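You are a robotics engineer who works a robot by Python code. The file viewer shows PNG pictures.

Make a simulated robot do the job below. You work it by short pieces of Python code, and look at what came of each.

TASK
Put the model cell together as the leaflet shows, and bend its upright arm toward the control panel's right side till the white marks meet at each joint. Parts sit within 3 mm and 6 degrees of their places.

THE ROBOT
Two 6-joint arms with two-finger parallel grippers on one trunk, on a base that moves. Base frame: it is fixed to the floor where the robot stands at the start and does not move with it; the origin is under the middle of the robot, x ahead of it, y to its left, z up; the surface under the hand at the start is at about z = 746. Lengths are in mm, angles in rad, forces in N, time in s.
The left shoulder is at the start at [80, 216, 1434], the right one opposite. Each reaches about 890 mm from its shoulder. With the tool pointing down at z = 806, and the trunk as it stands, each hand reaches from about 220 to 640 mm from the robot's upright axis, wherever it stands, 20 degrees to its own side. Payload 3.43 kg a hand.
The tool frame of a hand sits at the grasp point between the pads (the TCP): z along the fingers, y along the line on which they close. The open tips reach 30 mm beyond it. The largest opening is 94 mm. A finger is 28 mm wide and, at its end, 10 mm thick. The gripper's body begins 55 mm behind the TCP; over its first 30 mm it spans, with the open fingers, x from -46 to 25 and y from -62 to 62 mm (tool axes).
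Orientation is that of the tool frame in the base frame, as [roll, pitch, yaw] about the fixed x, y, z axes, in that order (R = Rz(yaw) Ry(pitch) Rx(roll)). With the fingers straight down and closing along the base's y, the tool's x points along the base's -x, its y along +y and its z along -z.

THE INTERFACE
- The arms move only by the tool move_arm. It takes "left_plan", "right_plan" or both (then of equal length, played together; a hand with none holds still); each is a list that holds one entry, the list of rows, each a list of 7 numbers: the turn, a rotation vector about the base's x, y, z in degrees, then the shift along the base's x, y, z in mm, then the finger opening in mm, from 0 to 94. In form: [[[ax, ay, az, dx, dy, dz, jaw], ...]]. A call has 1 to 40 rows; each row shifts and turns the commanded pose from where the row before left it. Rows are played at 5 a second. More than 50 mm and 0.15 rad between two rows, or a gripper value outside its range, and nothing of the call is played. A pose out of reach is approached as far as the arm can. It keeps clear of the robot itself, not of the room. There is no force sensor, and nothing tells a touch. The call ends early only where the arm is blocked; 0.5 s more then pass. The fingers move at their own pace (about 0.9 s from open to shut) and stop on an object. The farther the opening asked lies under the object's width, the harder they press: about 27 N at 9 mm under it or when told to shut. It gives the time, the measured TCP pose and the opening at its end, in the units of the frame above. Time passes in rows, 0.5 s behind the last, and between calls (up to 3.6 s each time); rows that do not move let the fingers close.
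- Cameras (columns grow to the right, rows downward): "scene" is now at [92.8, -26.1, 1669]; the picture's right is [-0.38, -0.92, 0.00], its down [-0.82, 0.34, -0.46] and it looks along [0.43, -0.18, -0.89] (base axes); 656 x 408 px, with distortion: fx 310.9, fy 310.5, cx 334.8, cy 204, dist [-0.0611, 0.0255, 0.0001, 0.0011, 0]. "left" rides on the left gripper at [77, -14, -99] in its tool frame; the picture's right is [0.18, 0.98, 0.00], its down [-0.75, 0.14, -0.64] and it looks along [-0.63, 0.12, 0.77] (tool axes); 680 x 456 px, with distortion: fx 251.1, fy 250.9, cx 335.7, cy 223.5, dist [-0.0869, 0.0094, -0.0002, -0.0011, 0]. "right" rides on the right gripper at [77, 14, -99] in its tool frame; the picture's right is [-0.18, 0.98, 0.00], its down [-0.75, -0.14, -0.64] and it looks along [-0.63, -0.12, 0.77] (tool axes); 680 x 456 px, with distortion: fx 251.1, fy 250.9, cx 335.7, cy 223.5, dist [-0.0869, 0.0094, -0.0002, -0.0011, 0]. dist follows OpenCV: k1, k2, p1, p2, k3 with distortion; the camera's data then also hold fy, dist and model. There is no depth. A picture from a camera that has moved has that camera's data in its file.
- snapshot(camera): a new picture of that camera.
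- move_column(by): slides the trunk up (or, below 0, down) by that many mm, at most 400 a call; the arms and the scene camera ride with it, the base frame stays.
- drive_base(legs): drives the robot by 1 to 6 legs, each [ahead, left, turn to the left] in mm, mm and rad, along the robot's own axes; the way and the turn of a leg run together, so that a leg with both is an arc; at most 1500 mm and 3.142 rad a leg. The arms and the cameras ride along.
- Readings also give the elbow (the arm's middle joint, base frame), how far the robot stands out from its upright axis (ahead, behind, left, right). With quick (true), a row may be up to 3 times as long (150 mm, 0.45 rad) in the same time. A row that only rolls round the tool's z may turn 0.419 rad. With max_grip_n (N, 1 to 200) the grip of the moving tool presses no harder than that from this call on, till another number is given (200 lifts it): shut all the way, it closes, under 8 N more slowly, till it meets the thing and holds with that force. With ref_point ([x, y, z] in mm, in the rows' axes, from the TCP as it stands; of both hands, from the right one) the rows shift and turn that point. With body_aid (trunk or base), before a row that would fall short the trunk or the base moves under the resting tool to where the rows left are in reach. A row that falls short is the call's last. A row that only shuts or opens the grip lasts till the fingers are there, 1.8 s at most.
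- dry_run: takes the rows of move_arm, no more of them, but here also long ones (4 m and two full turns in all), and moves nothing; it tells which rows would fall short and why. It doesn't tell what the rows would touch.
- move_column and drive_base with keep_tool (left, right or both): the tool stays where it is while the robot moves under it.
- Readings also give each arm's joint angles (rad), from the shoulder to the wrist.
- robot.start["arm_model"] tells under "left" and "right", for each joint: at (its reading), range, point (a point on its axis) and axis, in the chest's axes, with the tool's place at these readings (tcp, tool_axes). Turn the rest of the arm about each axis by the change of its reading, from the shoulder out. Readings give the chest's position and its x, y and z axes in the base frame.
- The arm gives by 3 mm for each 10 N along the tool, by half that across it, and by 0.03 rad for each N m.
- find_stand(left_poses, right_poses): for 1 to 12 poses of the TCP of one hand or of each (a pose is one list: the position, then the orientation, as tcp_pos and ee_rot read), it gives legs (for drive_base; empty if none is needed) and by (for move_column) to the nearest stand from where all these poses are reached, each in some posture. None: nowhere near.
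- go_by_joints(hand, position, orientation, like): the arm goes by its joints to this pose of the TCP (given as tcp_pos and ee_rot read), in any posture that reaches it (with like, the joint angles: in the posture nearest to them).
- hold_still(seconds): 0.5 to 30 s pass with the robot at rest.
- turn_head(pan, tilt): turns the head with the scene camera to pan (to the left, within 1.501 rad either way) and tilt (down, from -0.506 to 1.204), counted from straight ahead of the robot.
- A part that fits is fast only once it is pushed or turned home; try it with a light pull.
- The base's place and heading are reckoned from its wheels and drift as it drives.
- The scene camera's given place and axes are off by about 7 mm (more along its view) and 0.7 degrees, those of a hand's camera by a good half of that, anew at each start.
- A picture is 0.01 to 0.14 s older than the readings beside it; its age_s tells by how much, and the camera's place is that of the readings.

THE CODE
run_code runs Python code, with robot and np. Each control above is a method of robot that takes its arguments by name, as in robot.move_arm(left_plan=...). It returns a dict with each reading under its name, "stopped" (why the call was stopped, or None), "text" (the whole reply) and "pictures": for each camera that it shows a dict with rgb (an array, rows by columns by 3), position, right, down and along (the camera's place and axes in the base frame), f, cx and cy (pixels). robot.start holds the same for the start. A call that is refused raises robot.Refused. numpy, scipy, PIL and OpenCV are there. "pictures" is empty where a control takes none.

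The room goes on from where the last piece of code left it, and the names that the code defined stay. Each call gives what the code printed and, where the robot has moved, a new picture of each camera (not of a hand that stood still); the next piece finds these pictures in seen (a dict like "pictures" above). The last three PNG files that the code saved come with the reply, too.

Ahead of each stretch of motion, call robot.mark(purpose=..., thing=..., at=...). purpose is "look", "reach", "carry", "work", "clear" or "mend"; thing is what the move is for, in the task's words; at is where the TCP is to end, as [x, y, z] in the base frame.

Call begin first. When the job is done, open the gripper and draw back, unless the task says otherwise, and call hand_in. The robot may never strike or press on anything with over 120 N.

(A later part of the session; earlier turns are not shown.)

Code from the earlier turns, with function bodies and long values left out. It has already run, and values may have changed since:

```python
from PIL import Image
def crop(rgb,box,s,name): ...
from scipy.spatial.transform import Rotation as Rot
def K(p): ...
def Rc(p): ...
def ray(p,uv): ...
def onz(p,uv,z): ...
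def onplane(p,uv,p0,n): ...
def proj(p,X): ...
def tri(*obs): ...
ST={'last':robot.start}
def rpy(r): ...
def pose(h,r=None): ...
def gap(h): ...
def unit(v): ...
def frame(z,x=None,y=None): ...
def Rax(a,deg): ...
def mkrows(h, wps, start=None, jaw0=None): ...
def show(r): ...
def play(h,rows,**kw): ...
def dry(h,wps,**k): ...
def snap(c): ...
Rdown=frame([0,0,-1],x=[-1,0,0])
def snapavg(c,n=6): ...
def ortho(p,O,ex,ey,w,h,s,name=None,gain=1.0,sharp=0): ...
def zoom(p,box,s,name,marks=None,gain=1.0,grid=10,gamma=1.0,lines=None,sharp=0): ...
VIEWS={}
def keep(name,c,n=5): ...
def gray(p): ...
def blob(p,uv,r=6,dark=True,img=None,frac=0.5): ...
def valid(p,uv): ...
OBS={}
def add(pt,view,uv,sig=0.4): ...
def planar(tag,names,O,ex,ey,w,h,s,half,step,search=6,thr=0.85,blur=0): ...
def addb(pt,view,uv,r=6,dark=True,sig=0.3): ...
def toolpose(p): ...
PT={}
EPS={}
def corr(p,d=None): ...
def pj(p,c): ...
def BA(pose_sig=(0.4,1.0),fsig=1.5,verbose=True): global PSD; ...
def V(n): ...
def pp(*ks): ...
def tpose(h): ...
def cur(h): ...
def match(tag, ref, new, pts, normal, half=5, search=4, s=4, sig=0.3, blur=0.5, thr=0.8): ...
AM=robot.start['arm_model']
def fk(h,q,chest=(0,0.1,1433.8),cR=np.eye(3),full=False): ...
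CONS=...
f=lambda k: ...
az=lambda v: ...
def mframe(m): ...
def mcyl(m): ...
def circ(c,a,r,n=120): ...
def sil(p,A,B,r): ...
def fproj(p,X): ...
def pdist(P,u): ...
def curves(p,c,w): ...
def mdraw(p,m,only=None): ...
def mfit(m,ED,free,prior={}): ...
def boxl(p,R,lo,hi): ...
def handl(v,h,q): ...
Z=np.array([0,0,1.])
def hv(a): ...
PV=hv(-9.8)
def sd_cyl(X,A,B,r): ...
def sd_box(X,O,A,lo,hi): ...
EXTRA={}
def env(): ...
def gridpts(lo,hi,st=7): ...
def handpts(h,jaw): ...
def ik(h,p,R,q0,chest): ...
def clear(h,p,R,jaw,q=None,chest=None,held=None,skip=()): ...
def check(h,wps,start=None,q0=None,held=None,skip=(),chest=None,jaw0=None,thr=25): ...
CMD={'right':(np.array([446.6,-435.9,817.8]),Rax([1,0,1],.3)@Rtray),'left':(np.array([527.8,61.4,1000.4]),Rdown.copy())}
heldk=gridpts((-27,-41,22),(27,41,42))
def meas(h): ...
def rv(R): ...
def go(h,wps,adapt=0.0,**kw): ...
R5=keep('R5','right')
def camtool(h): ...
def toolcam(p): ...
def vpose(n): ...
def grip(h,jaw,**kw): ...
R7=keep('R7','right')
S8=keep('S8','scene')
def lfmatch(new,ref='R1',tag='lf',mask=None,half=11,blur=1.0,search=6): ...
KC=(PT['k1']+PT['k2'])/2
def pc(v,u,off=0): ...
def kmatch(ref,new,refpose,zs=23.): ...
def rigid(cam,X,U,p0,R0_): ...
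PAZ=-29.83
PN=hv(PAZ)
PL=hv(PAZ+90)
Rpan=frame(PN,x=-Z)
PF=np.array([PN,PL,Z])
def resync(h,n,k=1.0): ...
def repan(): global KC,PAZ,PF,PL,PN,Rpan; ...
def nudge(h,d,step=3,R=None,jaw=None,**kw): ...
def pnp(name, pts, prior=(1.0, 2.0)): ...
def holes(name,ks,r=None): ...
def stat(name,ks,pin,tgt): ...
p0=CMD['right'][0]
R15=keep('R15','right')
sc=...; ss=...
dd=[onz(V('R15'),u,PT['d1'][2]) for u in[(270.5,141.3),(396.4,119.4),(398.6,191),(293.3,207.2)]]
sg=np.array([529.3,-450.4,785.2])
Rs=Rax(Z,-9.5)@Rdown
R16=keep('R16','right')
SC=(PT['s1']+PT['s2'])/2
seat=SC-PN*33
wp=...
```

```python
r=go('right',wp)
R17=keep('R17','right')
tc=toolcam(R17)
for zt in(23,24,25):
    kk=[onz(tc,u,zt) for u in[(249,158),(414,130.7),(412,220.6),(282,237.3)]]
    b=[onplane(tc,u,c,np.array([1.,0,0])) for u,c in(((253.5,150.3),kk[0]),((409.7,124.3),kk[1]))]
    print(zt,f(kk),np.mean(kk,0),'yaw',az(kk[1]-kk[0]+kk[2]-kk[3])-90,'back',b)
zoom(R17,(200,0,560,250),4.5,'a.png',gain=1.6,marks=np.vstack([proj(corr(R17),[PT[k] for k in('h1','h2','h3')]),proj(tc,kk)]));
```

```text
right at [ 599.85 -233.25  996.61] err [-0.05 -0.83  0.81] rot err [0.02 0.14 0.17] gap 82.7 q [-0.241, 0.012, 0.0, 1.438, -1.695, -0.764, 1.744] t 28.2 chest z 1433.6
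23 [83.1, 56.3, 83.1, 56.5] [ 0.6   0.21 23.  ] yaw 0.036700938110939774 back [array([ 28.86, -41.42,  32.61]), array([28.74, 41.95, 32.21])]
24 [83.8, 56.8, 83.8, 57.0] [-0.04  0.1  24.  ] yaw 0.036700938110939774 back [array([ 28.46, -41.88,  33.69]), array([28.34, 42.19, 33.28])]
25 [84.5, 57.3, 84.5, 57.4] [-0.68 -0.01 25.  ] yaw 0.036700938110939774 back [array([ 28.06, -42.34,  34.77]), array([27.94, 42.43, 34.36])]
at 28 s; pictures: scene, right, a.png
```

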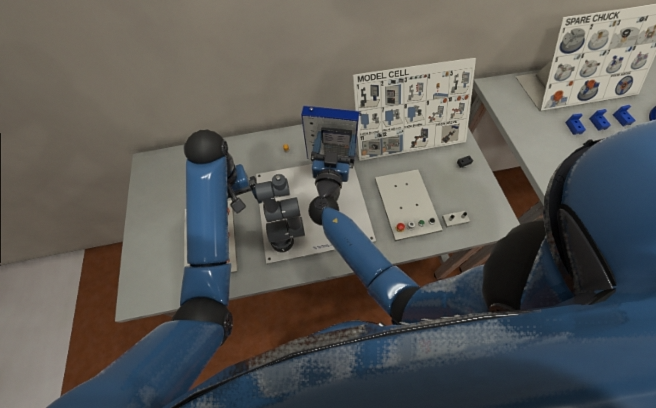

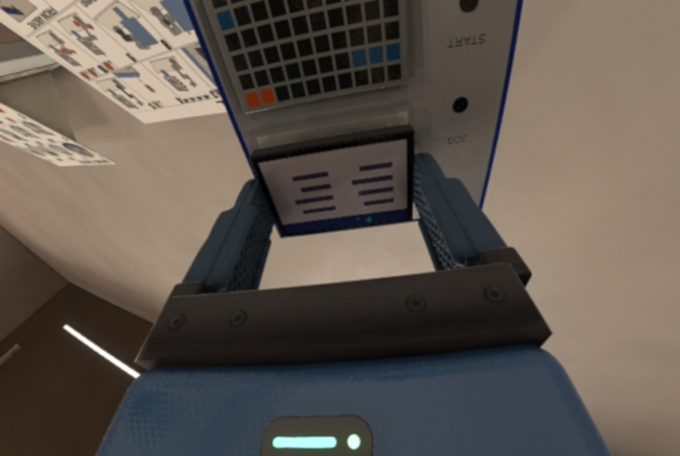

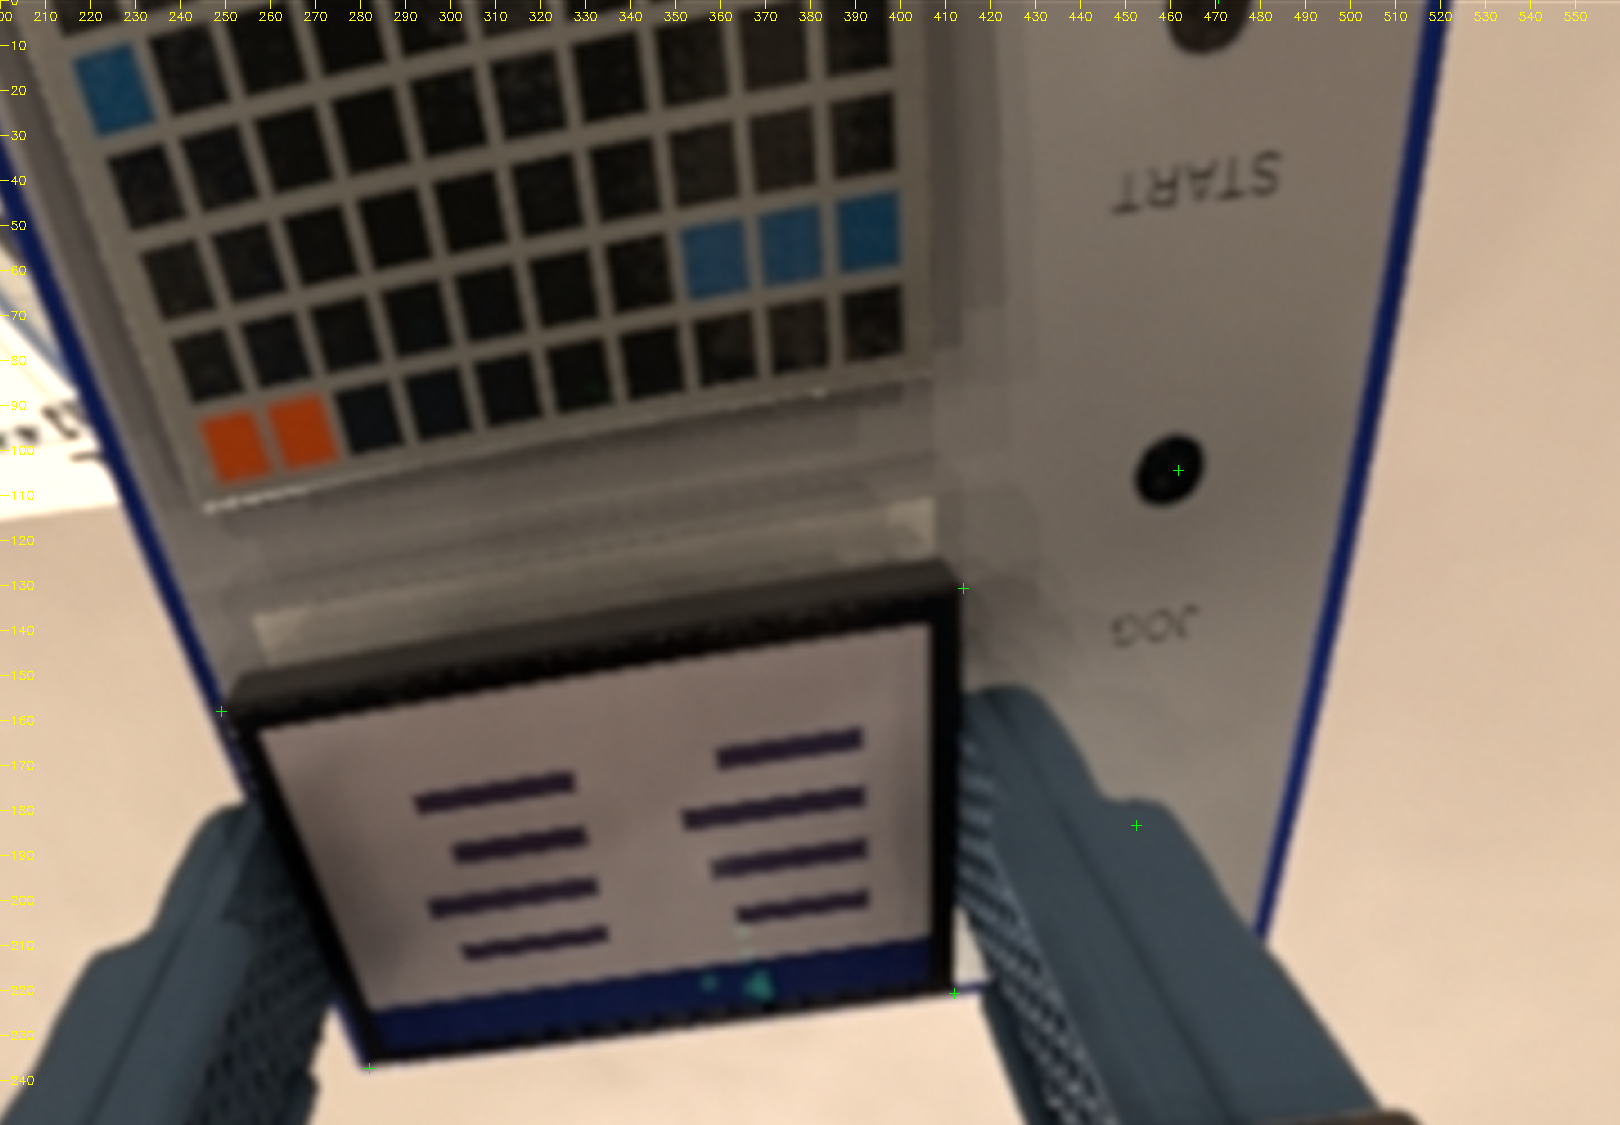

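```python
MK=[]
for i in(0,2,5,7,9):
    for j in(1,3,5):
        k=f'mk{i}{j}'; X=KC-PN*10.6+PL*(i-4.5)*7.8+Z*(j-2.5)*8.5; PT[k]=X; add(k,'R13',proj(V('R13'),X)[0],.3); MK.append(k)
for k in('h3','h4','s2'): add(k,'R13',holes('R13',[k])[k],.25)
match('','R13','R14',[k for k in MK if k not in('mk95',)],PN,half=5.5,search=2.5,thr=.7)
match('','R13','R17',[k for k in MK if k[3]!='1' or k[2]=='0'],PN,half=5.5,search=2.5,thr=.7)
addb('h2','R17',(459.7,104.3),13,sig=.2)
add('spBR','R17',(256,137.2),.4);add('spBL','R17',(407.6,110.3),.4);add('spBR','R14',(326.5,194),.4);add('spBR','R3',(613.5,425.7),.5);add('spBR','R13',(289,245),.5);add('spBL','R13',(412,230),.5)
lfmatch('R17',mask=lambda u:u[0]<180+(u[1])*0.35 and u[1]<112)
BA(pose_sig=(.7,1.2),fsig=3,verbose=False); repan(); SC=(PT['s1']+PT['s2'])/2
for k in('spBR','spBL','h2','h1','mk05','mk93'): print(k,PF@(PT[k]-SC))
pin=np.array([-.2,.1,33.4])
p,R=vpose('R17'); print('pin centre - holes (n,l,z)',PF@(p+R@pin-SC),'rot',PF@rv(R@Rpan.T),'eps',EPS['R17'],'cmd-true',PF@(CMD['right'][0]-p))
```

```text
no mk01 0.69377863
no lf502_358 0.7831264
leaflet pts 23
right [ -2.89  -1.32   3.25  -3.16   2.9  -13.25] sd [0.81 0.4  0.44 1.78 1.03 0.83]
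left [ 0.56 -0.17 -3.28  0.42 -2.78  2.99] sd [1.98 2.15 1.65 4.65 4.4  4.29]
scene [ 2.26 -9.24 -2.49  0.62 -5.86 -8.91] sd [2.65 2.77 2.12 2.86 2.66 1.67]
panel az -29.757143999180478 [ 641.69 -256.45  921.18]
spBR [  0.11 -43.91 -30.67]
spBL [ -0.8   44.02 -30.98]
h2 [  0.02  73.31 -29.7 ]
h1 [ 0.02 73.32 21.28]
mk05 [ -9.88 -34.52 -53.32]
mk93 [ -9.86  35.83 -70.4 ]
pin centre - holes (n,l,z) [-14.95  -0.21   0.13] rot [-0.11  0.09  0.17] eps [ 0.33 -0.11 -0.72 -0.72  0.76  0.14] cmd-true [ 0.2   0.62 -0.22]
at 28 s; pictures: none, as the robot has not moved
```

```python
def track(name,ref,pts,normal,half=5,search=3,cam='right'):
    # pose of a new view from landmarks matched against view ref
    keep(name,cam,3); EPS.pop(name,None); ks=[k for k in pts if valid(VIEWS[name],proj(V(name),[PT[k]+Z*a+PL*b for a in(-half,half) for b in(-half,half)])).all()]
    match('',ref,name,ks,normal,half=half,search=search,thr=.7); d={k:OBS[k].pop(name)[0] for k in ks if name in OBS[k]}; print(len(d),'landmarks',end='; '); return pnp(name,d)
robot.mark(purpose='work',thing='screen',at=(SC-PN*33.4).tolist())
LM=[k for k in MK if 'R17' in OBS[k]]+['h2']
nudge('right',PN*10+PL*.2,step=3.4)
p,R=track('R18','R17',LM,PN); d=PF@(p+R@pin-SC); print('part - seat',d)
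if d[0]>-7.3:
    nudge('right',PN*10.5,step=3.5); p,R=track('R19','R17',LM,PN); print('part - seat',PF@(p+R@pin-SC),'cmd-true',PF@(CMD['right'][0]-p))
    zoom(VIEWS['R19'],(200,60,500,280),5,'a.png',gain=1.8,marks=proj(tc,kk))
```

```text
right at [ 607.98 -237.55  995.78] err [-0.71 -0.34 -0.02] rot err [-0.05  0.06  0.12] gap 82.7 q [-0.223, 0.035, 0.0, 1.412, -1.703, -0.749, 1.752] t 29.1 chest z 1433.6
11 landmarks; pnp rms px 0.09 eps [ 0.43  0.63  0.1  -0.3   0.2   0.96]
part - seat [-5.81  0.28  0.14]
right at [ 614.26 -240.18  996.91] err [-3.53  2.24  1.11] rot err [-0.06  0.04  0.09] gap 82.7 q [-0.209, 0.051, 0.0, 1.391, -1.71, -0.735, 1.759] t 30.0 chest z 1434.0
11 landmarks; pnp rms px 0.11 eps [-1.05  0.05 -0.74  0.07  0.    0.91]
part - seat [0.6  0.09 0.64] cmd-true [ 5.15  0.48 -0.66]
at 30 s; pictures: scene, right, a.png
```

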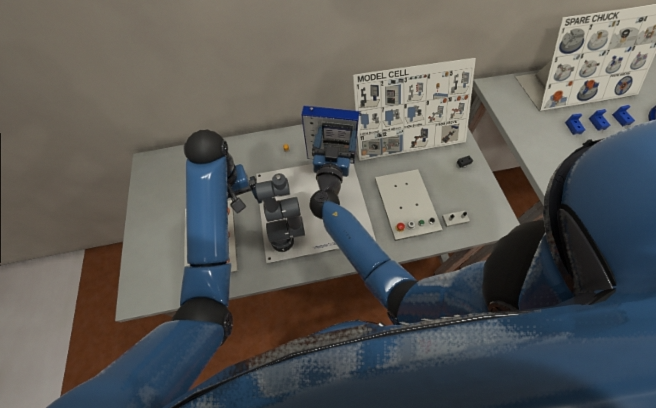

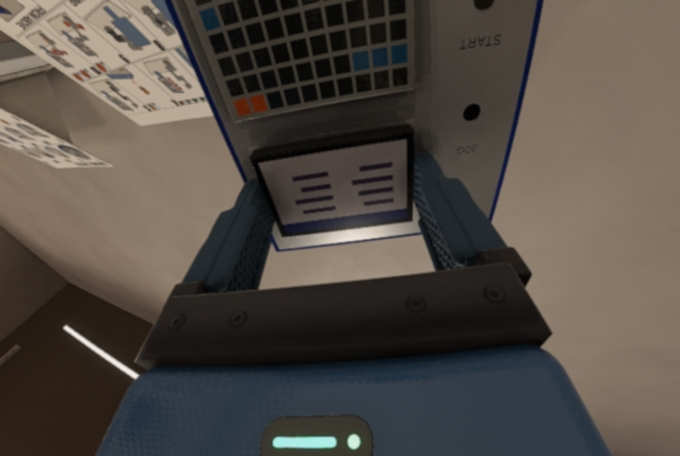

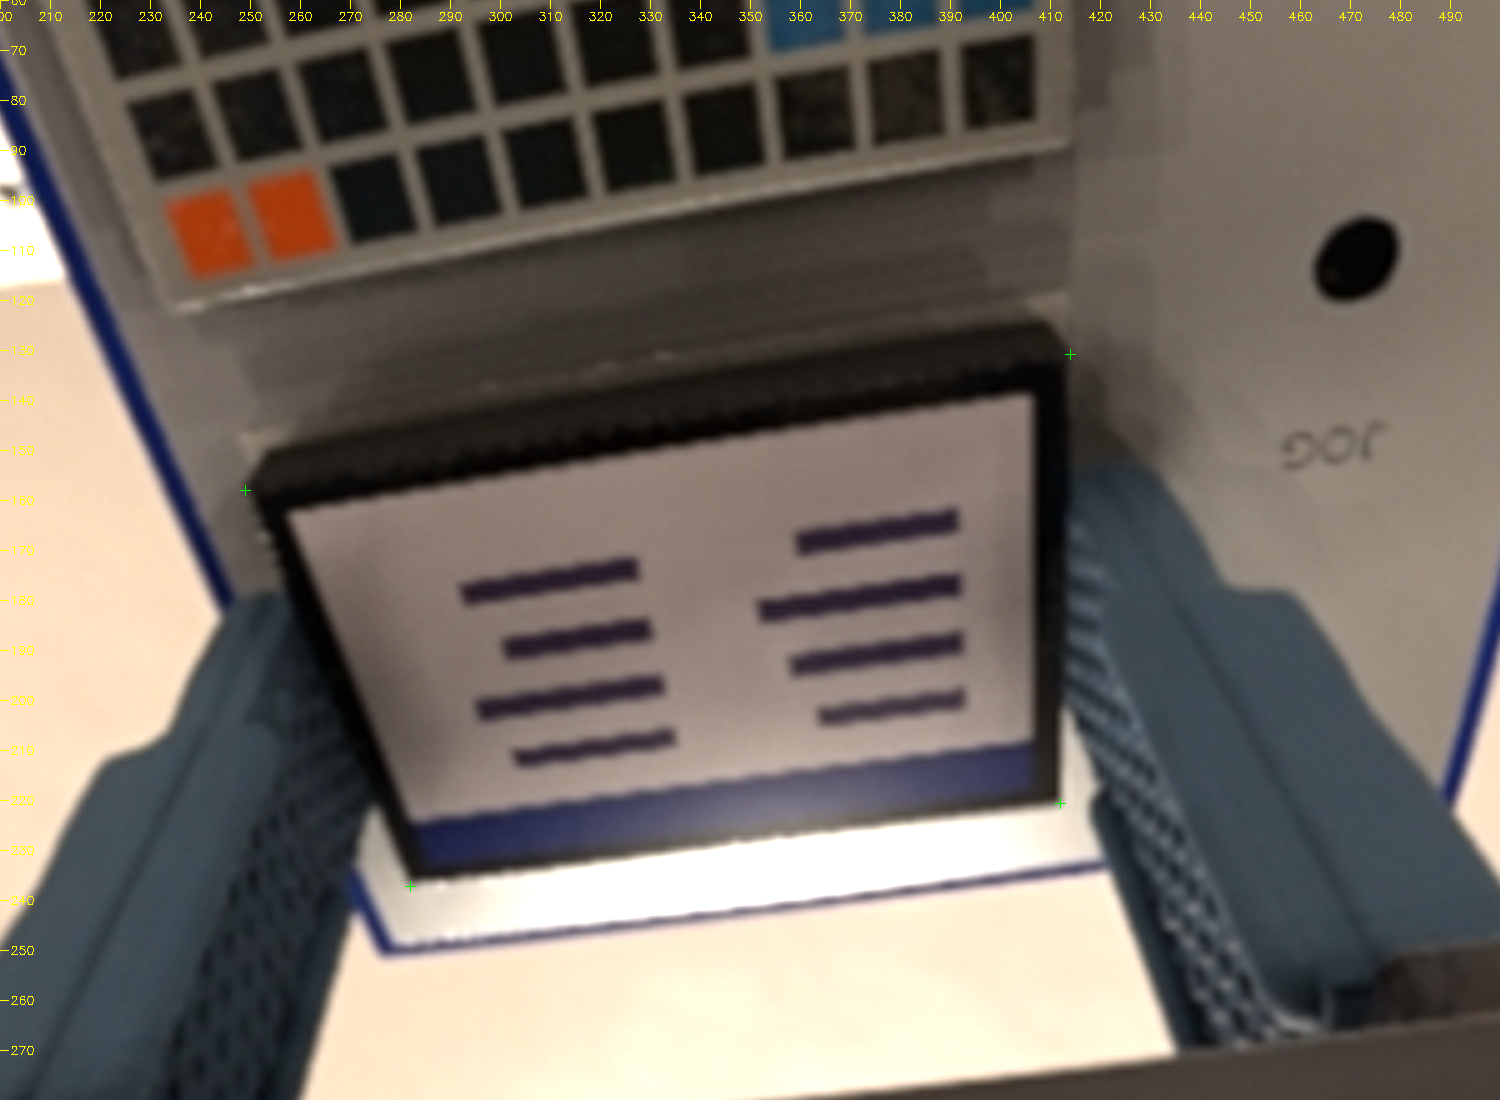

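```python
nudge('right',-PN*7.5,step=3.8); p,R=track('R20','R17',LM,PN); print('part - seat',PF@(p+R@pin-SC),'cmd-true',PF@(CMD['right'][0]-p))
a=zoom(R5,(150,15,310,115),9,'a.png',gain=1.5,sharp=.6)
a=zoom(R7,(310,0,460,75),10,'b.png',gain=1.4,sharp=.6)
a=zoom(R7,(195,20,315,95),12,'c.png',gain=1.4,sharp=.6)
```

```text
right at [ 613.87 -240.41  997.08] err [ 2.58 -1.71  1.28] rot err [-0.07 -0.03  0.05] gap 82.7 q [-0.215, 0.044, 0.0, 1.403, -1.709, -0.742, 1.756] t 30.7 chest z 1434.1
11 landmarks; pnp rms px 0.11 eps [-0.97  0.03 -0.76  0.1  -0.11  0.83]
part - seat [ 0.37 -0.01  0.71] cmd-true [-2.12  0.56 -0.71]
at 31 s; pictures: scene, right, a.png, b.png, c.png
```

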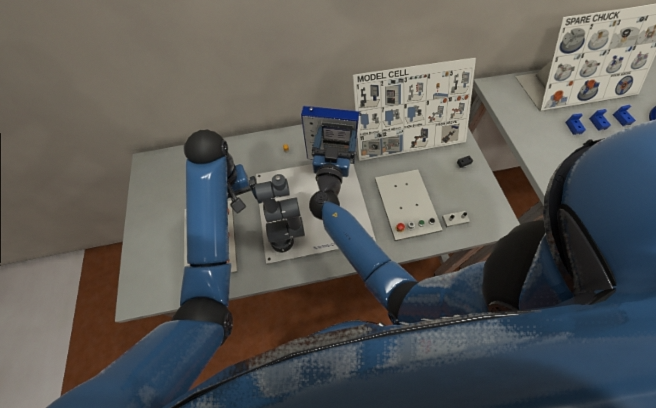

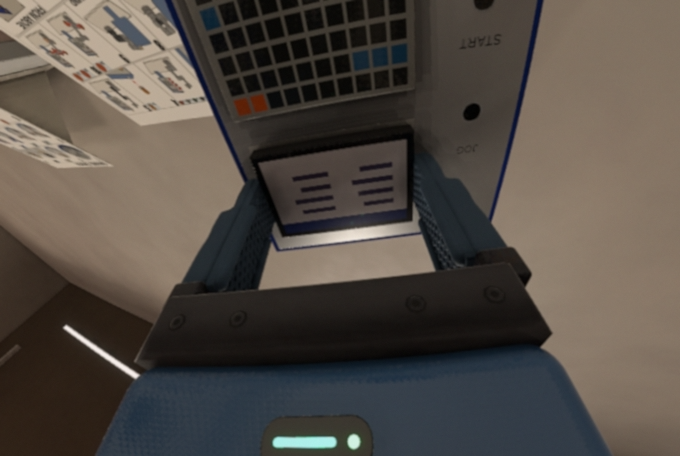

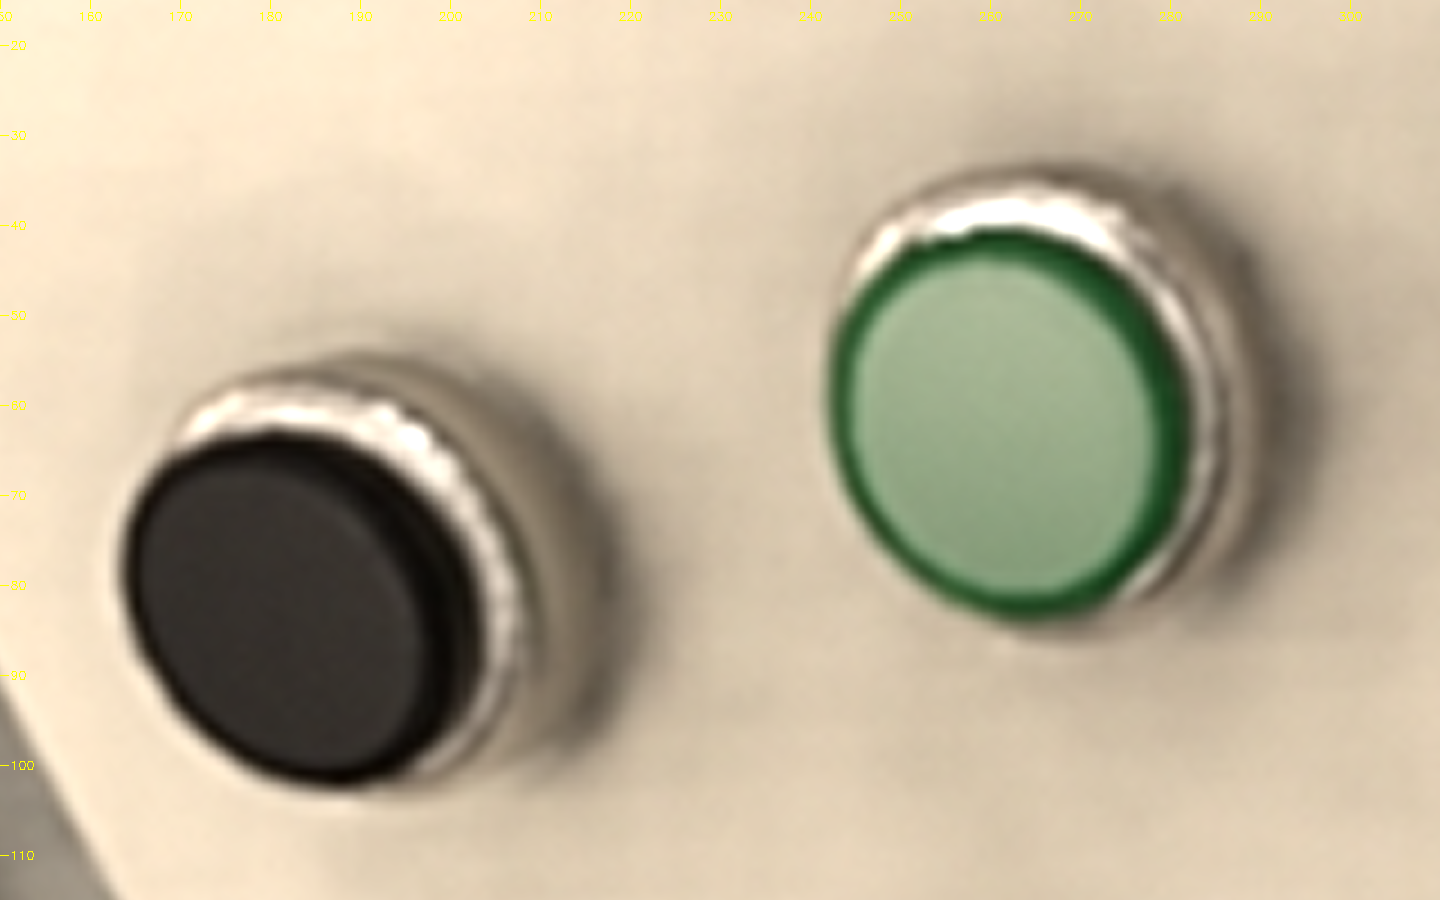

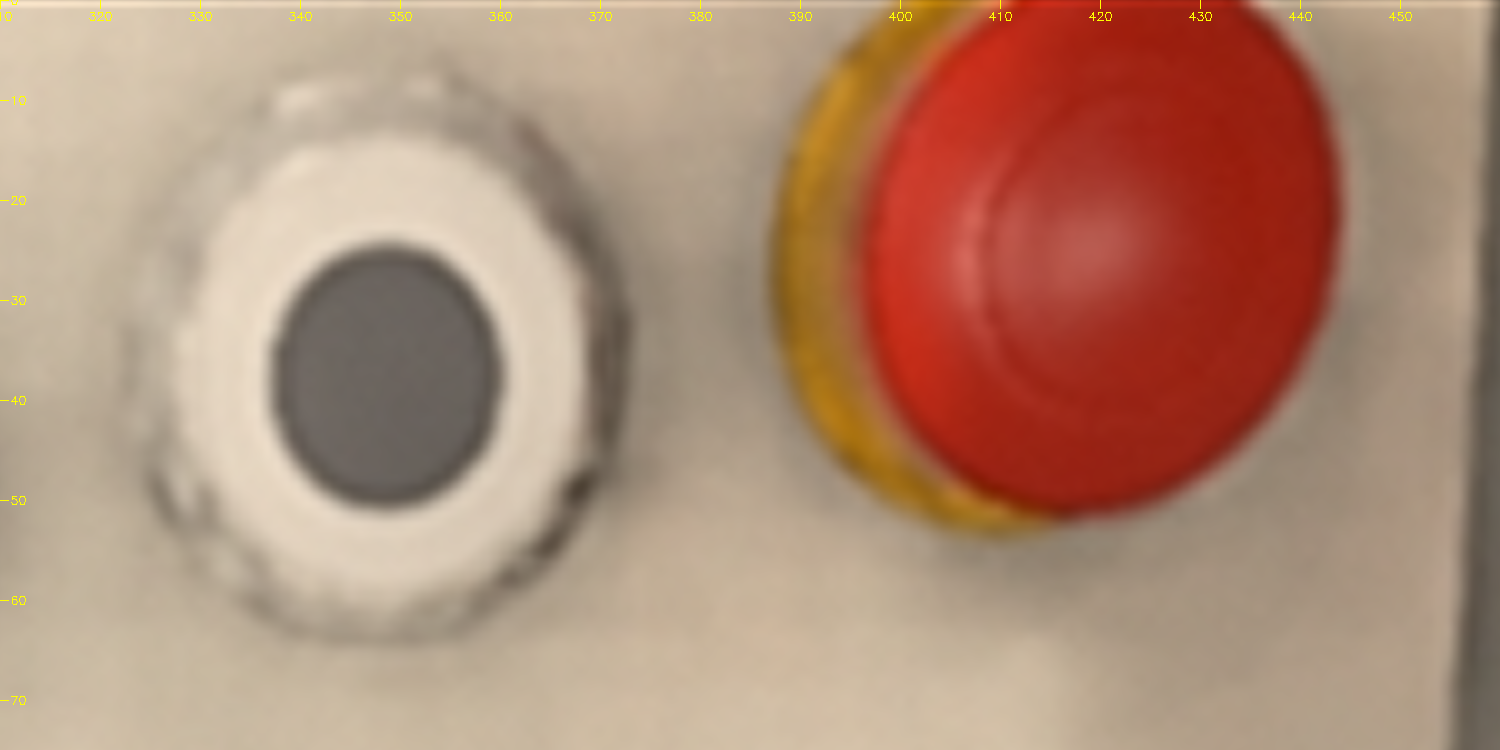

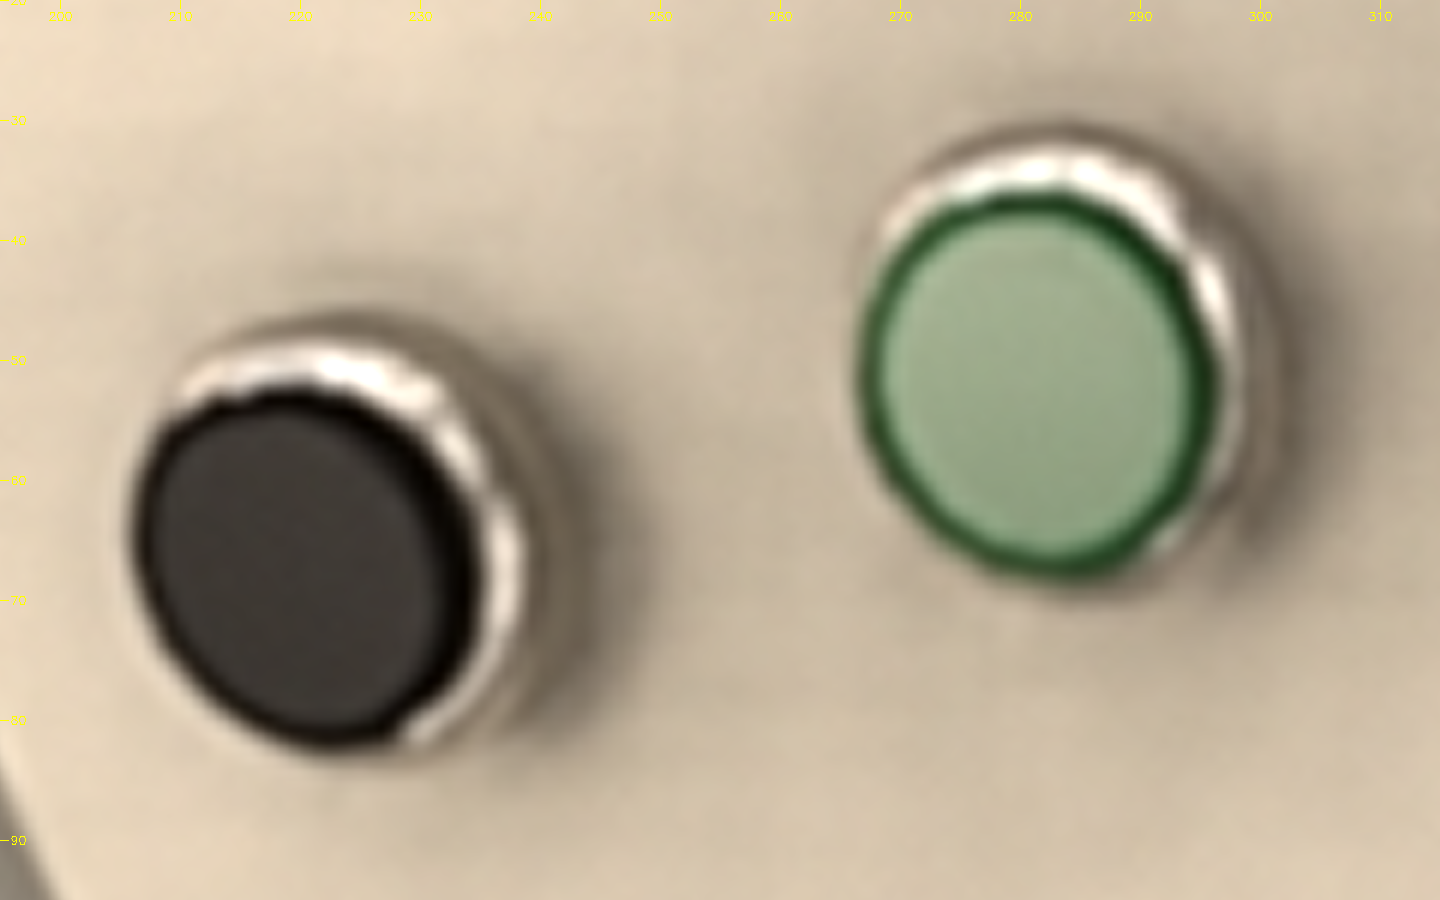

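```python
ZTR=PT['tFL'][2]
def circfit(v,us,z):
    P=np.array([onz(v,u,z) for u in us])[:,:2]; A=np.c_[2*P,np.ones(len(P))]; s=np.linalg.lstsq(A,(P**2).sum(1),rcond=None)[0]; return s[:2],np.sqrt(s[2]+s[:2]@s[:2])
for z in(763,765,767,769): print(z,'black top',circfit(V('R5'),[(165,78),(178,66.3),(197,86),(187,100),(170,92),(191,73)],z),'green top',circfit(V('R5'),[(245,60),(259,44),(278,63),(264,81),(250,74),(273,51)],z))
print('black base',circfit(V('R5'),[(192,54),(205,58),(215,70),(219,82),(215,96),(205,101)],ZTR))
print('green base',circfit(V('R5'),[(268,33),(281,37),(289,48),(292,62),(287,77)],ZTR))
pp('black','green','white')
U=hv(-99.8)
TILT=18
def Rbtn_pick(t=TILT): return frame(-Z*np.cos(np.radians(t))-U*np.sin(np.radians(t)),x=U)
def Rbtn_place(t=TILT): return frame(hv(PAZ+t),x=-PL)
Rbp,Rbq=Rbtn_pick(),Rbtn_place()
print(Rbp.T@(-Z),Rbq.T@PN)
axb=Rbp.T@(-Z)   # the button's axis in the tool frame, toward its peg
corner=np.array([14*np.sign(axb[0]),0,30]); print(corner)
def basept(off,clr):
    # seat point of a button in the tool frame: its axis 'off' inside the low finger corner, the corner 'clr' above the seat plane
    side=np.array([axb[2],0,-axb[0]])*np.sign(axb[0]); return corner-side*off+axb*clr
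bp=basept(7,1.8); print(bp)
for nm,k in(('black','h4'),('red','h1'),('white','h2'),('green','h3')):
    B=np.array([*(PT[nm][:2] if nm in PT else (385.6,-370)),ZTR]); g=B-Rbp@bp; s=PT[k]-Rbq@bp
    q=check('right',[(CMD['right'][0]-PN*50-PL*20,None,90),(np.array([440,-380,900.]),Rot.from_matrix([Rpan,Rbp,Rbp]).mean().as_matrix(),50),(g+Z*35,Rbp,36),(g,Rbp,36)]) if nm=='black' else ik('right',g,Rbp,qb,ST['last']['chest position'])[0]
    if nm=='black': qb=q
    print(nm); check('right',[(g+Z*40,None,20),(s-PN*70-PL*50,Rbq,20),(s-PN*15,Rbq,20),(s,Rbq,20)],start=(g,Rbp),q0=q,jaw0=20,thr=35)
```

```text
763 black top (array([ 367.77, -480.36]), np.float64(7.033415582187365)) green top (array([ 374.29, -443.45]), np.float64(6.817757691476222))
765 black top (array([ 367.86, -479.16]), np.float64(6.91346066090799)) green top (array([ 374.27, -442.87]), np.float64(6.701480816111737))
767 black top (array([ 367.96, -477.95]), np.float64(6.7935057396500795)) green top (array([ 374.26, -442.3 ]), np.float64(6.585203940711031))
769 black top (array([ 368.05, -476.75]), np.float64(6.6735508183842605)) green top (array([ 374.24, -441.73]), np.float64(6.468927065362129))
black base (array([ 368.56, -477.9 ]), np.float64(10.278427552167212))
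green base (array([ 374.31, -442.43]), np.float64(10.1511817149614))
black [ 368.03 -478.98  762.52] sd [0.61 1.69 3.5 ]
green [ 374.12 -442.73  763.38] sd [0.6  1.31 4.84]
white [ 380.26 -406.51  769.04] sd [0.59 0.82 2.92]
[0.31 0.   0.95] [0.31 0.   0.95]
[14.  0. 30.]
[ 7.9   0.   33.88]
20 rows; max dq/row 1.27; limit margin 0.33; q end [ 0.87  0.26  0.    1.07  0.24 -1.54 -2.3 ] 
  near: [((2.4, 19), ('finger', 'table')), ((17.7, 0), ('finger', 'panel'))]
black
16 rows; max dq/row 2.64; limit margin 0.33; q end [-0.21  0.3   0.    0.62 -2.51 -0.76  1.08] 
  near: [((1.8, 15), ('finger', 'panel')), ((17.8, 14), ('wrist', 'sB')), ((19.6, 14), ('wrist', 'up')), ((20.0, 14), ('fore', 'sB')), ((22.2, 15), ('finger', 'post')), ((22.4, 0), ('finger', 'table')), ((25.0, 15), ('fore', 'up')), ((29.9, 13), ('body', 'sB'))]
red
16 rows; max dq/row 0.51; limit margin 0.34; q end [-0.21  0.06  0.    1.44 -1.72 -0.42  0.16] 
  near: [((1.8, 15), ('finger', 'panel')), ((22.4, 0), ('finger', 'table')), ((23.4, 14), ('wrist', 'eA')), ((27.3, 14), ('fore', 'eA'))]
white
16 rows; max dq/row 0.77; limit margin 0.33; q end [-0.21  0.1   0.    1.23 -2.06 -0.48  0.54] 
  near: [((1.8, 15), ('finger', 'panel')), ((15.2, 14), ('wrist', 'eA')), ((15.4, 14), ('fore', 'eA')), ((19.8, 14), ('wrist', 'up')), ((22.4, 0), ('finger', 'table')), ((25.4, 15), ('fore', 'up')), ((28.5, 13), ('body', 'eA'))]
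green
16 rows; max dq/row 1.25; limit margin 0.32; q end [-0.21  0.18  0.    0.97 -2.32 -0.59  0.84] 
  near: [((1.8, 15), ('finger', 'panel')), ((18.6, 14), ('wrist', 'eA')), ((19.7, 14), ('wrist', 'up')), ((22.1, 14), ('fore', 'eA')), ((22.4, 0), ('finger', 'table')), ((25.1, 15), ('fore', 'up')), ((30.8, 13), ('body', 'eA'))]
at 31 s; pictures: none, as the robot has not moved
```

```python
def chest(): return np.array(ST['last']['chest position'])
def qnow(h): return np.array(ST['last'][h+'_joint angles'])
def qof(h,p,R,q0):
    q,e=ik(h,np.array(p,float),R,q0,chest())
    if e>.5: print('IK miss',e)
    return q
def jpath(h,qs,jaw0,jaw1=None,dq=.27,ds=46,dr=.132):
    # smooth joint-space curve through qs, cut into rows
    from scipy.interpolate import CubicSpline
    qs=np.array(qs); s=np.r_[0,np.cumsum(np.linalg.norm(np.diff(qs,axis=0)*[2,2,0,2,.5,1,.4],axis=1))]; cs=CubicSpline(s,qs,bc_type='natural')
    T=np.linspace(0,s[-1],160); Qd=cs(T); Ps=[fk(h,q,chest()) for q in Qd]
    c=[max(np.abs(Qd[i+1]-Qd[i]).max()/dq,np.linalg.norm(Ps[i+1][0]-Ps[i][0])/ds,np.radians(np.linalg.norm(rv(Ps[i+1][1]@Ps[i][1].T)))/dr) for i in range(159)]
    c=np.r_[0,np.cumsum(c)]; n=int(np.ceil(c[-1])); out=[]; jaw1=jaw0 if jaw1 is None else jaw1
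    for i in range(1,n+1):
        p,R=fk(h,cs(np.interp(c[-1]*i/n,c,T)),chest()); out.append((p,R,jaw0+(jaw1-jaw0)*min(1,i/max(n-2,1)),50))
    return out
BTN={'black':np.array([368.2,-477.9,ZTR]),'green':np.array([374.3,-442.4,ZTR]),'white':np.array([380.3,-406.5,ZTR]),'red':np.array([386.4,-370.8,ZTR])}
p0=CMD['right'][0]+PN*2.1; pa=p0-PN*35-PL*8
g=BTN['black']-Rbp@bp; pre=g+Z*32
qa=qof('right',pa,Rpan,qnow('right')); qg=qof('right',pre,Rbp,qb)
wp=[(p0-PN*14,None,94,14),(pa,None,94)]+jpath('right',[qa,qg],94,38)
check('right',wp,jaw0=94); dry('right',wp,start=CMD['right']); print(np.array([w[0] for w in wp]).round())
```

```text
29 rows; max dq/row 0.16; limit margin 0.35; q end [ 0.87  0.23  0.    1.22  0.24 -1.65 -2.27] 
  near: [((-4.3, 5), ('finger', 'panel')), ((20.5, 23), ('finger', 'table'))]
every row is in reach
[[ 601. -233.  996.]
 [ 579. -229.  996.]
 [ 577. -255.  987.]
 [ 573. -280.  977.]
 [ 568. -304.  967.]
 [ 562. -326.  956.]
 [ 554. -348.  945.]
 [ 545. -368.  934.]
 [ 535. -386.  923.]
 [ 524. -403.  911.]
 [ 512. -419.  900.]
 [ 500. -432.  888.]
 [ 488. -444.  877.]
 [ 475. -454.  866.]
 [ 463. -462.  856.]
 [ 451. -469.  846.]
 [ 440. -474.  837.]
 [ 429. -477.  829.]
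 [ 419. -480.  822.]
 [ 410. -481.  816.]
 [ 401. -482.  812.]
 [ 394. -482.  808.]
 [ 388. -481.  806.]
 [ 383. -481.  805.]
 [ 379. -480.  806.]
 [ 375. -480.  807.]
 [ 372. -480.  810.]
 [ 370. -480.  814.]
 [ 368. -481.  819.]]
at 31 s; pictures: scene
```

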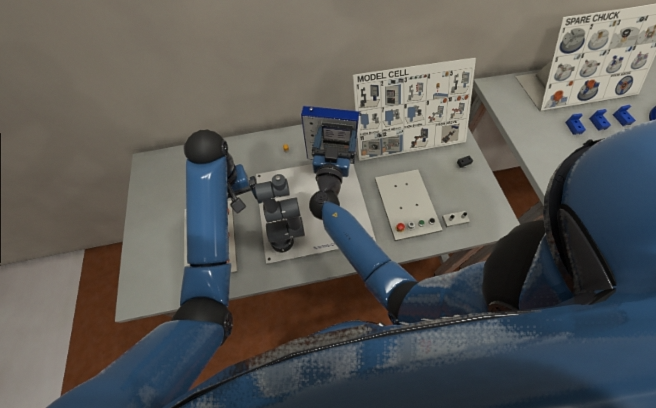

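```python
from scipy.optimize import minimize
def Ry_(a): 
    c,s=np.cos(a),np.sin(a); o=np.zeros_like(a); return np.moveaxis(np.array([[c,o,s],[o,o+1,o],[-s,o,c]]),[0,1],[-2,-1])
def Rz_(a):
    c,s=np.cos(a),np.sin(a); o=np.zeros_like(a); return np.moveaxis(np.array([[c,-s,o],[s,c,o],[o,o,o+1]]),[0,1],[-2,-1])
def aik(h,P,R,q0=None,ch=None,flip=None):
    P=np.atleast_2d(P);R=np.reshape(R,(-1,3,3)); ch=chest() if ch is None else ch; s=1 if h=='right' else -1
    W=P-205*R[:,:,2]-ch-np.array([79.7,-215.6*s,.2]); a=np.arctan2(W[:,1],W[:,0]); r=np.hypot(W[:,0],W[:,1]); D=np.hypot(r,W[:,2]); L1,L2=364.2,319.8
    ce=(D*D-L1*L1-L2*L2)/(2*L1*L2); e=np.arccos(np.clip(ce,-1,1)); up=np.arctan2(r,-W[:,2])-np.arctan2(L2*np.sin(e),L1+L2*np.cos(e)); q2=up-.1019; fo=up+e+.116
    M=Ry_(fo)@Rz_(-a)@R@Rdown.T; b=np.arccos(np.clip(M[:,2,2],-1,1)); A=np.arctan2(M[:,1,2],M[:,0,2]); C=np.arctan2(M[:,2,1],-M[:,2,0])
    if flip is None: flip=q0 is not None and q0[5]>0
    if flip: b,A,C=-b,A+np.pi,C+np.pi
    q=np.stack([-s*a,q2,0*a,fo-q2,-s*A,-b,-s*C],1)
    for i in(4,6):
        q[:,i]=np.unwrap(q[:,i]); ref=0 if q0 is None else q0[i]; q[:,i]-=2*np.pi*np.round((q[0,i]-ref)/(2*np.pi))
    q[ce>1,3]=-(ce[ce>1]-1)
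    return q
print(aik('right',*meas('right'),qnow('right')),qnow('right'),aik('left',*CMD['left']))
def bez(C,T):
    from scipy.special import comb
    n=len(C)-1; return sum(comb(n,i)*((1-T)**(n-i)*T**i)[:,None]*np.array(C[i],float) for i in range(n+1))
def curve(h,C,R0_,R1_,jaw0,jaw1=None,q0=None,t0=0,t1=1,w=None,dq=.33,ds=46,dr=.132,long=False,ch=None,jt=(0,.8)):
    # Bezier through control points C; the turn runs from t0 to t1 and bows round the wrist's singularity
    T=np.linspace(0,1,80); P=bez(C,T); S=np.clip((T-t0)/(t1-t0),0,1); r01=Rot.from_matrix(R1_@R0_.T).as_rotvec(); q0=qnow(h) if q0 is None else q0; rg=np.array(AM[h]['range'])
    if long: r01=r01*(1-2*np.pi/np.linalg.norm(r01))
    def mk(w):
        R=(Rot.from_rotvec(np.sin(np.pi*S)[:,None]*w)*Rot.from_rotvec(S[:,None]*r01)).as_matrix()@R0_; q=aik(h,P,R,q0,ch)
        c=np.stack([np.abs(np.diff(q,axis=0)).max(1)/dq,np.linalg.norm(np.diff(P,axis=0),axis=1)/ds,Rot.from_matrix(R[1:]@R[:-1].transpose(0,2,1)).magnitude()/dr],1)
        pen=np.maximum(0,.08-np.delete(np.minimum(q-rg[:,0],rg[:,1]-q),2,1)).sum(); return R,q,c,pen
    if w is None:
        def cost(w):
            R,q,c,pen=mk(w); return c.max(1).sum()+.35*c[:,0].sum()+20*pen+1.5*w@w
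        w=min((minimize(cost,w0,method='Nelder-Mead',options=dict(xatol=.02,fatol=.05,initial_simplex=np.vstack([w0,w0+.25*np.eye(3)]))) for w0 in(np.zeros(3),np.array([0,.4,0]))),key=lambda s:s.fun).x
    R,q,c,pen=mk(np.array(w)); c=np.r_[0,np.cumsum(c.max(1))]; n=int(np.ceil(c[-1])); jaw1=jaw0 if jaw1 is None else jaw1; out=[]
    for i in range(1,n+1):
        t=np.interp(c[-1]*i/n,c,T); s=np.clip((t-t0)/(t1-t0),0,1)
        out.append((bez(C,np.array([t]))[0],(Rot.from_rotvec(np.sin(np.pi*s)*np.array(w))*Rot.from_rotvec(s*r01)).as_matrix()@R0_,jaw0+(jaw1-jaw0)*float(np.clip((i/n-jt[0])/(jt[1]-jt[0]),0,1)),50))
    print('curve',n,'rows, bow',np.round(w,2),'pen %.2f'%pen); return out
def ik(h,p,R,q0,ch):
    q=aik(h,p,R,q0,ch)[0]
    if abs(q[4]-q0[4])>1.6:
        q2=aik(h,p,R,q0,ch,flip=not q0[5]>0)[0]
        if np.abs(q2-q0).max()<np.abs(q-q0).max(): q=q2
    return q,(0 if q[3]>0 else 99)
pa=p0-PN*22
wp=[(pa,None,94,22)]+curve('right',[pa,pa-PN*70-PL*30,np.array([420,-420,940.]),pre],Rpan,Rbp,94,38,t0=.08)
check('right',wp,jaw0=94); print(np.array([w[0] for w in wp]).round()[::3])
```

```text
[[-0.21  0.05  0.    1.4  -1.71 -0.74  1.76]] [-0.21  0.04  0.    1.4  -1.71 -0.74  1.76] [[-0.33  0.38 -0.    1.61  0.   -1.99  0.33]]
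curve 19 rows, bow [-0.09  0.26 -0.2 ] pen 0.00
20 rows; max dq/row 0.33; limit margin 0.33; q end [ 0.87  0.23 -0.    1.22  0.24 -1.65 -2.27] 
  near: [((15.2, 0), ('finger', 'panel'))]
[[ 594. -229.  996.]
 [ 546. -246.  989.]
 [ 514. -276.  977.]
 [ 477. -322.  956.]
 [ 439. -377.  925.]
 [ 404. -430.  885.]
 [ 376. -471.  837.]]
at 31 s; pictures: none, as the robot has not moved
```

```python
EXTRA['keys']=lambda X:sd_box(X,KC,[PN,PL,Z],(-10.5,-42,-28),(0,42,104))
EXTRA['cups']=lambda X:sd_box(X,PT['cNL']*[1,1,0],[PV,U,Z],(12,8,740),(38,72,787))
check('right',wp,jaw0=94)
robot.mark(purpose='clear',thing='screen',at=pa.tolist())
r=play('right',[[0,0,0,*(PN*2.1),94.],[0,0,0,0,0,0,94.]]); CMD['right']=(p0,CMD['right'][1]); print(gap('right'))
robot.mark(purpose='reach',thing='black button',at=g.tolist())
go('right',wp,adapt=.4)
B1=keep('B1','right'); SB1=keep('SB1','scene')
zoom(B1,(230,90,450,260),6.5,'a.png',gain=1.5,marks=proj(corr(B1),list(BTN.values())+[PT['th2'],PT['cNL'],PT['cFL'],PT['tNR']]));
```

```text
20 rows; max dq/row 0.33; limit margin 0.33; q end [ 0.87  0.23 -0.    1.22  0.24 -1.65 -2.27] 
  near: [((6.6, 0), ('finger', 'keys')), ((15.2, 0), ('finger', 'panel'))]
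94.0
right at [ 368.04 -478.86  820.06] err [0.34 1.95 0.85] rot err [ 0.    0.   -0.01] gap 38.8 q [0.866, 0.223, 0.0, 1.23, 0.241, -1.656, -2.269] t 36.5 chest z 1432.6
at 36 s; pictures: scene, right, a.png
```

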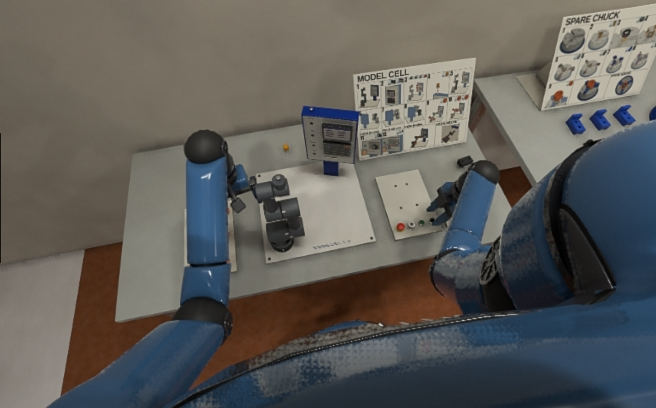

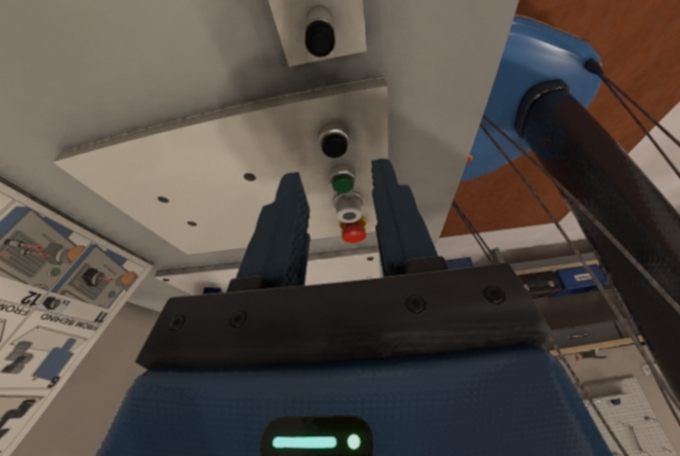

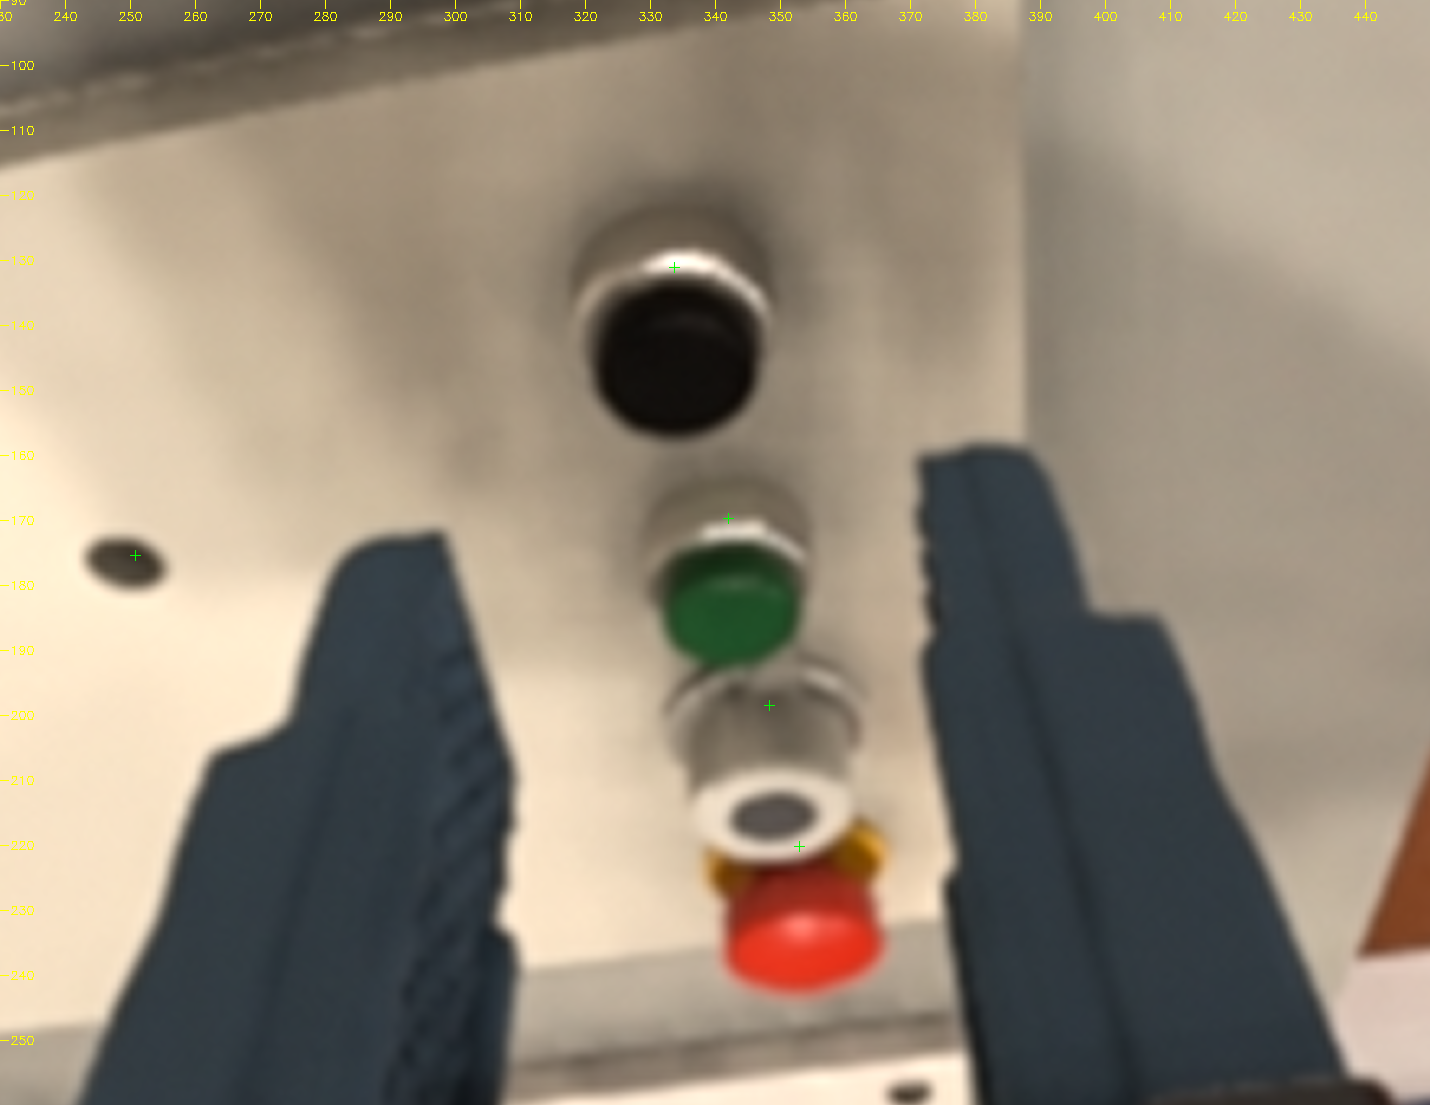

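```python
addb('th2','B1',(249.2,176.5),10,sig=.2); addb('white','B1',(349,215.5),9,sig=.25); addb('pNR','B1',(369.8,258),5,sig=.3)
addb('ts2','B1',(163.5,199),8,sig=.25);addb('ts1','B1',(191.5,223),7,sig=.25)
for k,u in dict(ts1=(395,186.3),ts2=(406.3,184.2),th2=(416.7,204.4),pNR=OBS['pNR']['S3'][0],pFL=OBS['pFL']['S3'][0],pNL=OBS['pNL']['S3'][0],h1=OBS['h1']['S3'][0],h4=OBS['h4']['S3'][0]).items(): addb(k,'SB1',u,3.5)
CONS+=[('ts1','tFL',2,.1),('ts2','tFL',2,.1)]
a=zoom(B1,(40,140,100,180),10,None,gain=1.3);b=zoom(B1,(270,40,400,100),8,None,gain=1.3)
im=np.zeros((900,1040,3),np.uint8); im[:400,:600]=a; im[420:,:]=b; Image.fromarray(im).save('a.png')
```

```text
at 36 s; pictures: a.png
```

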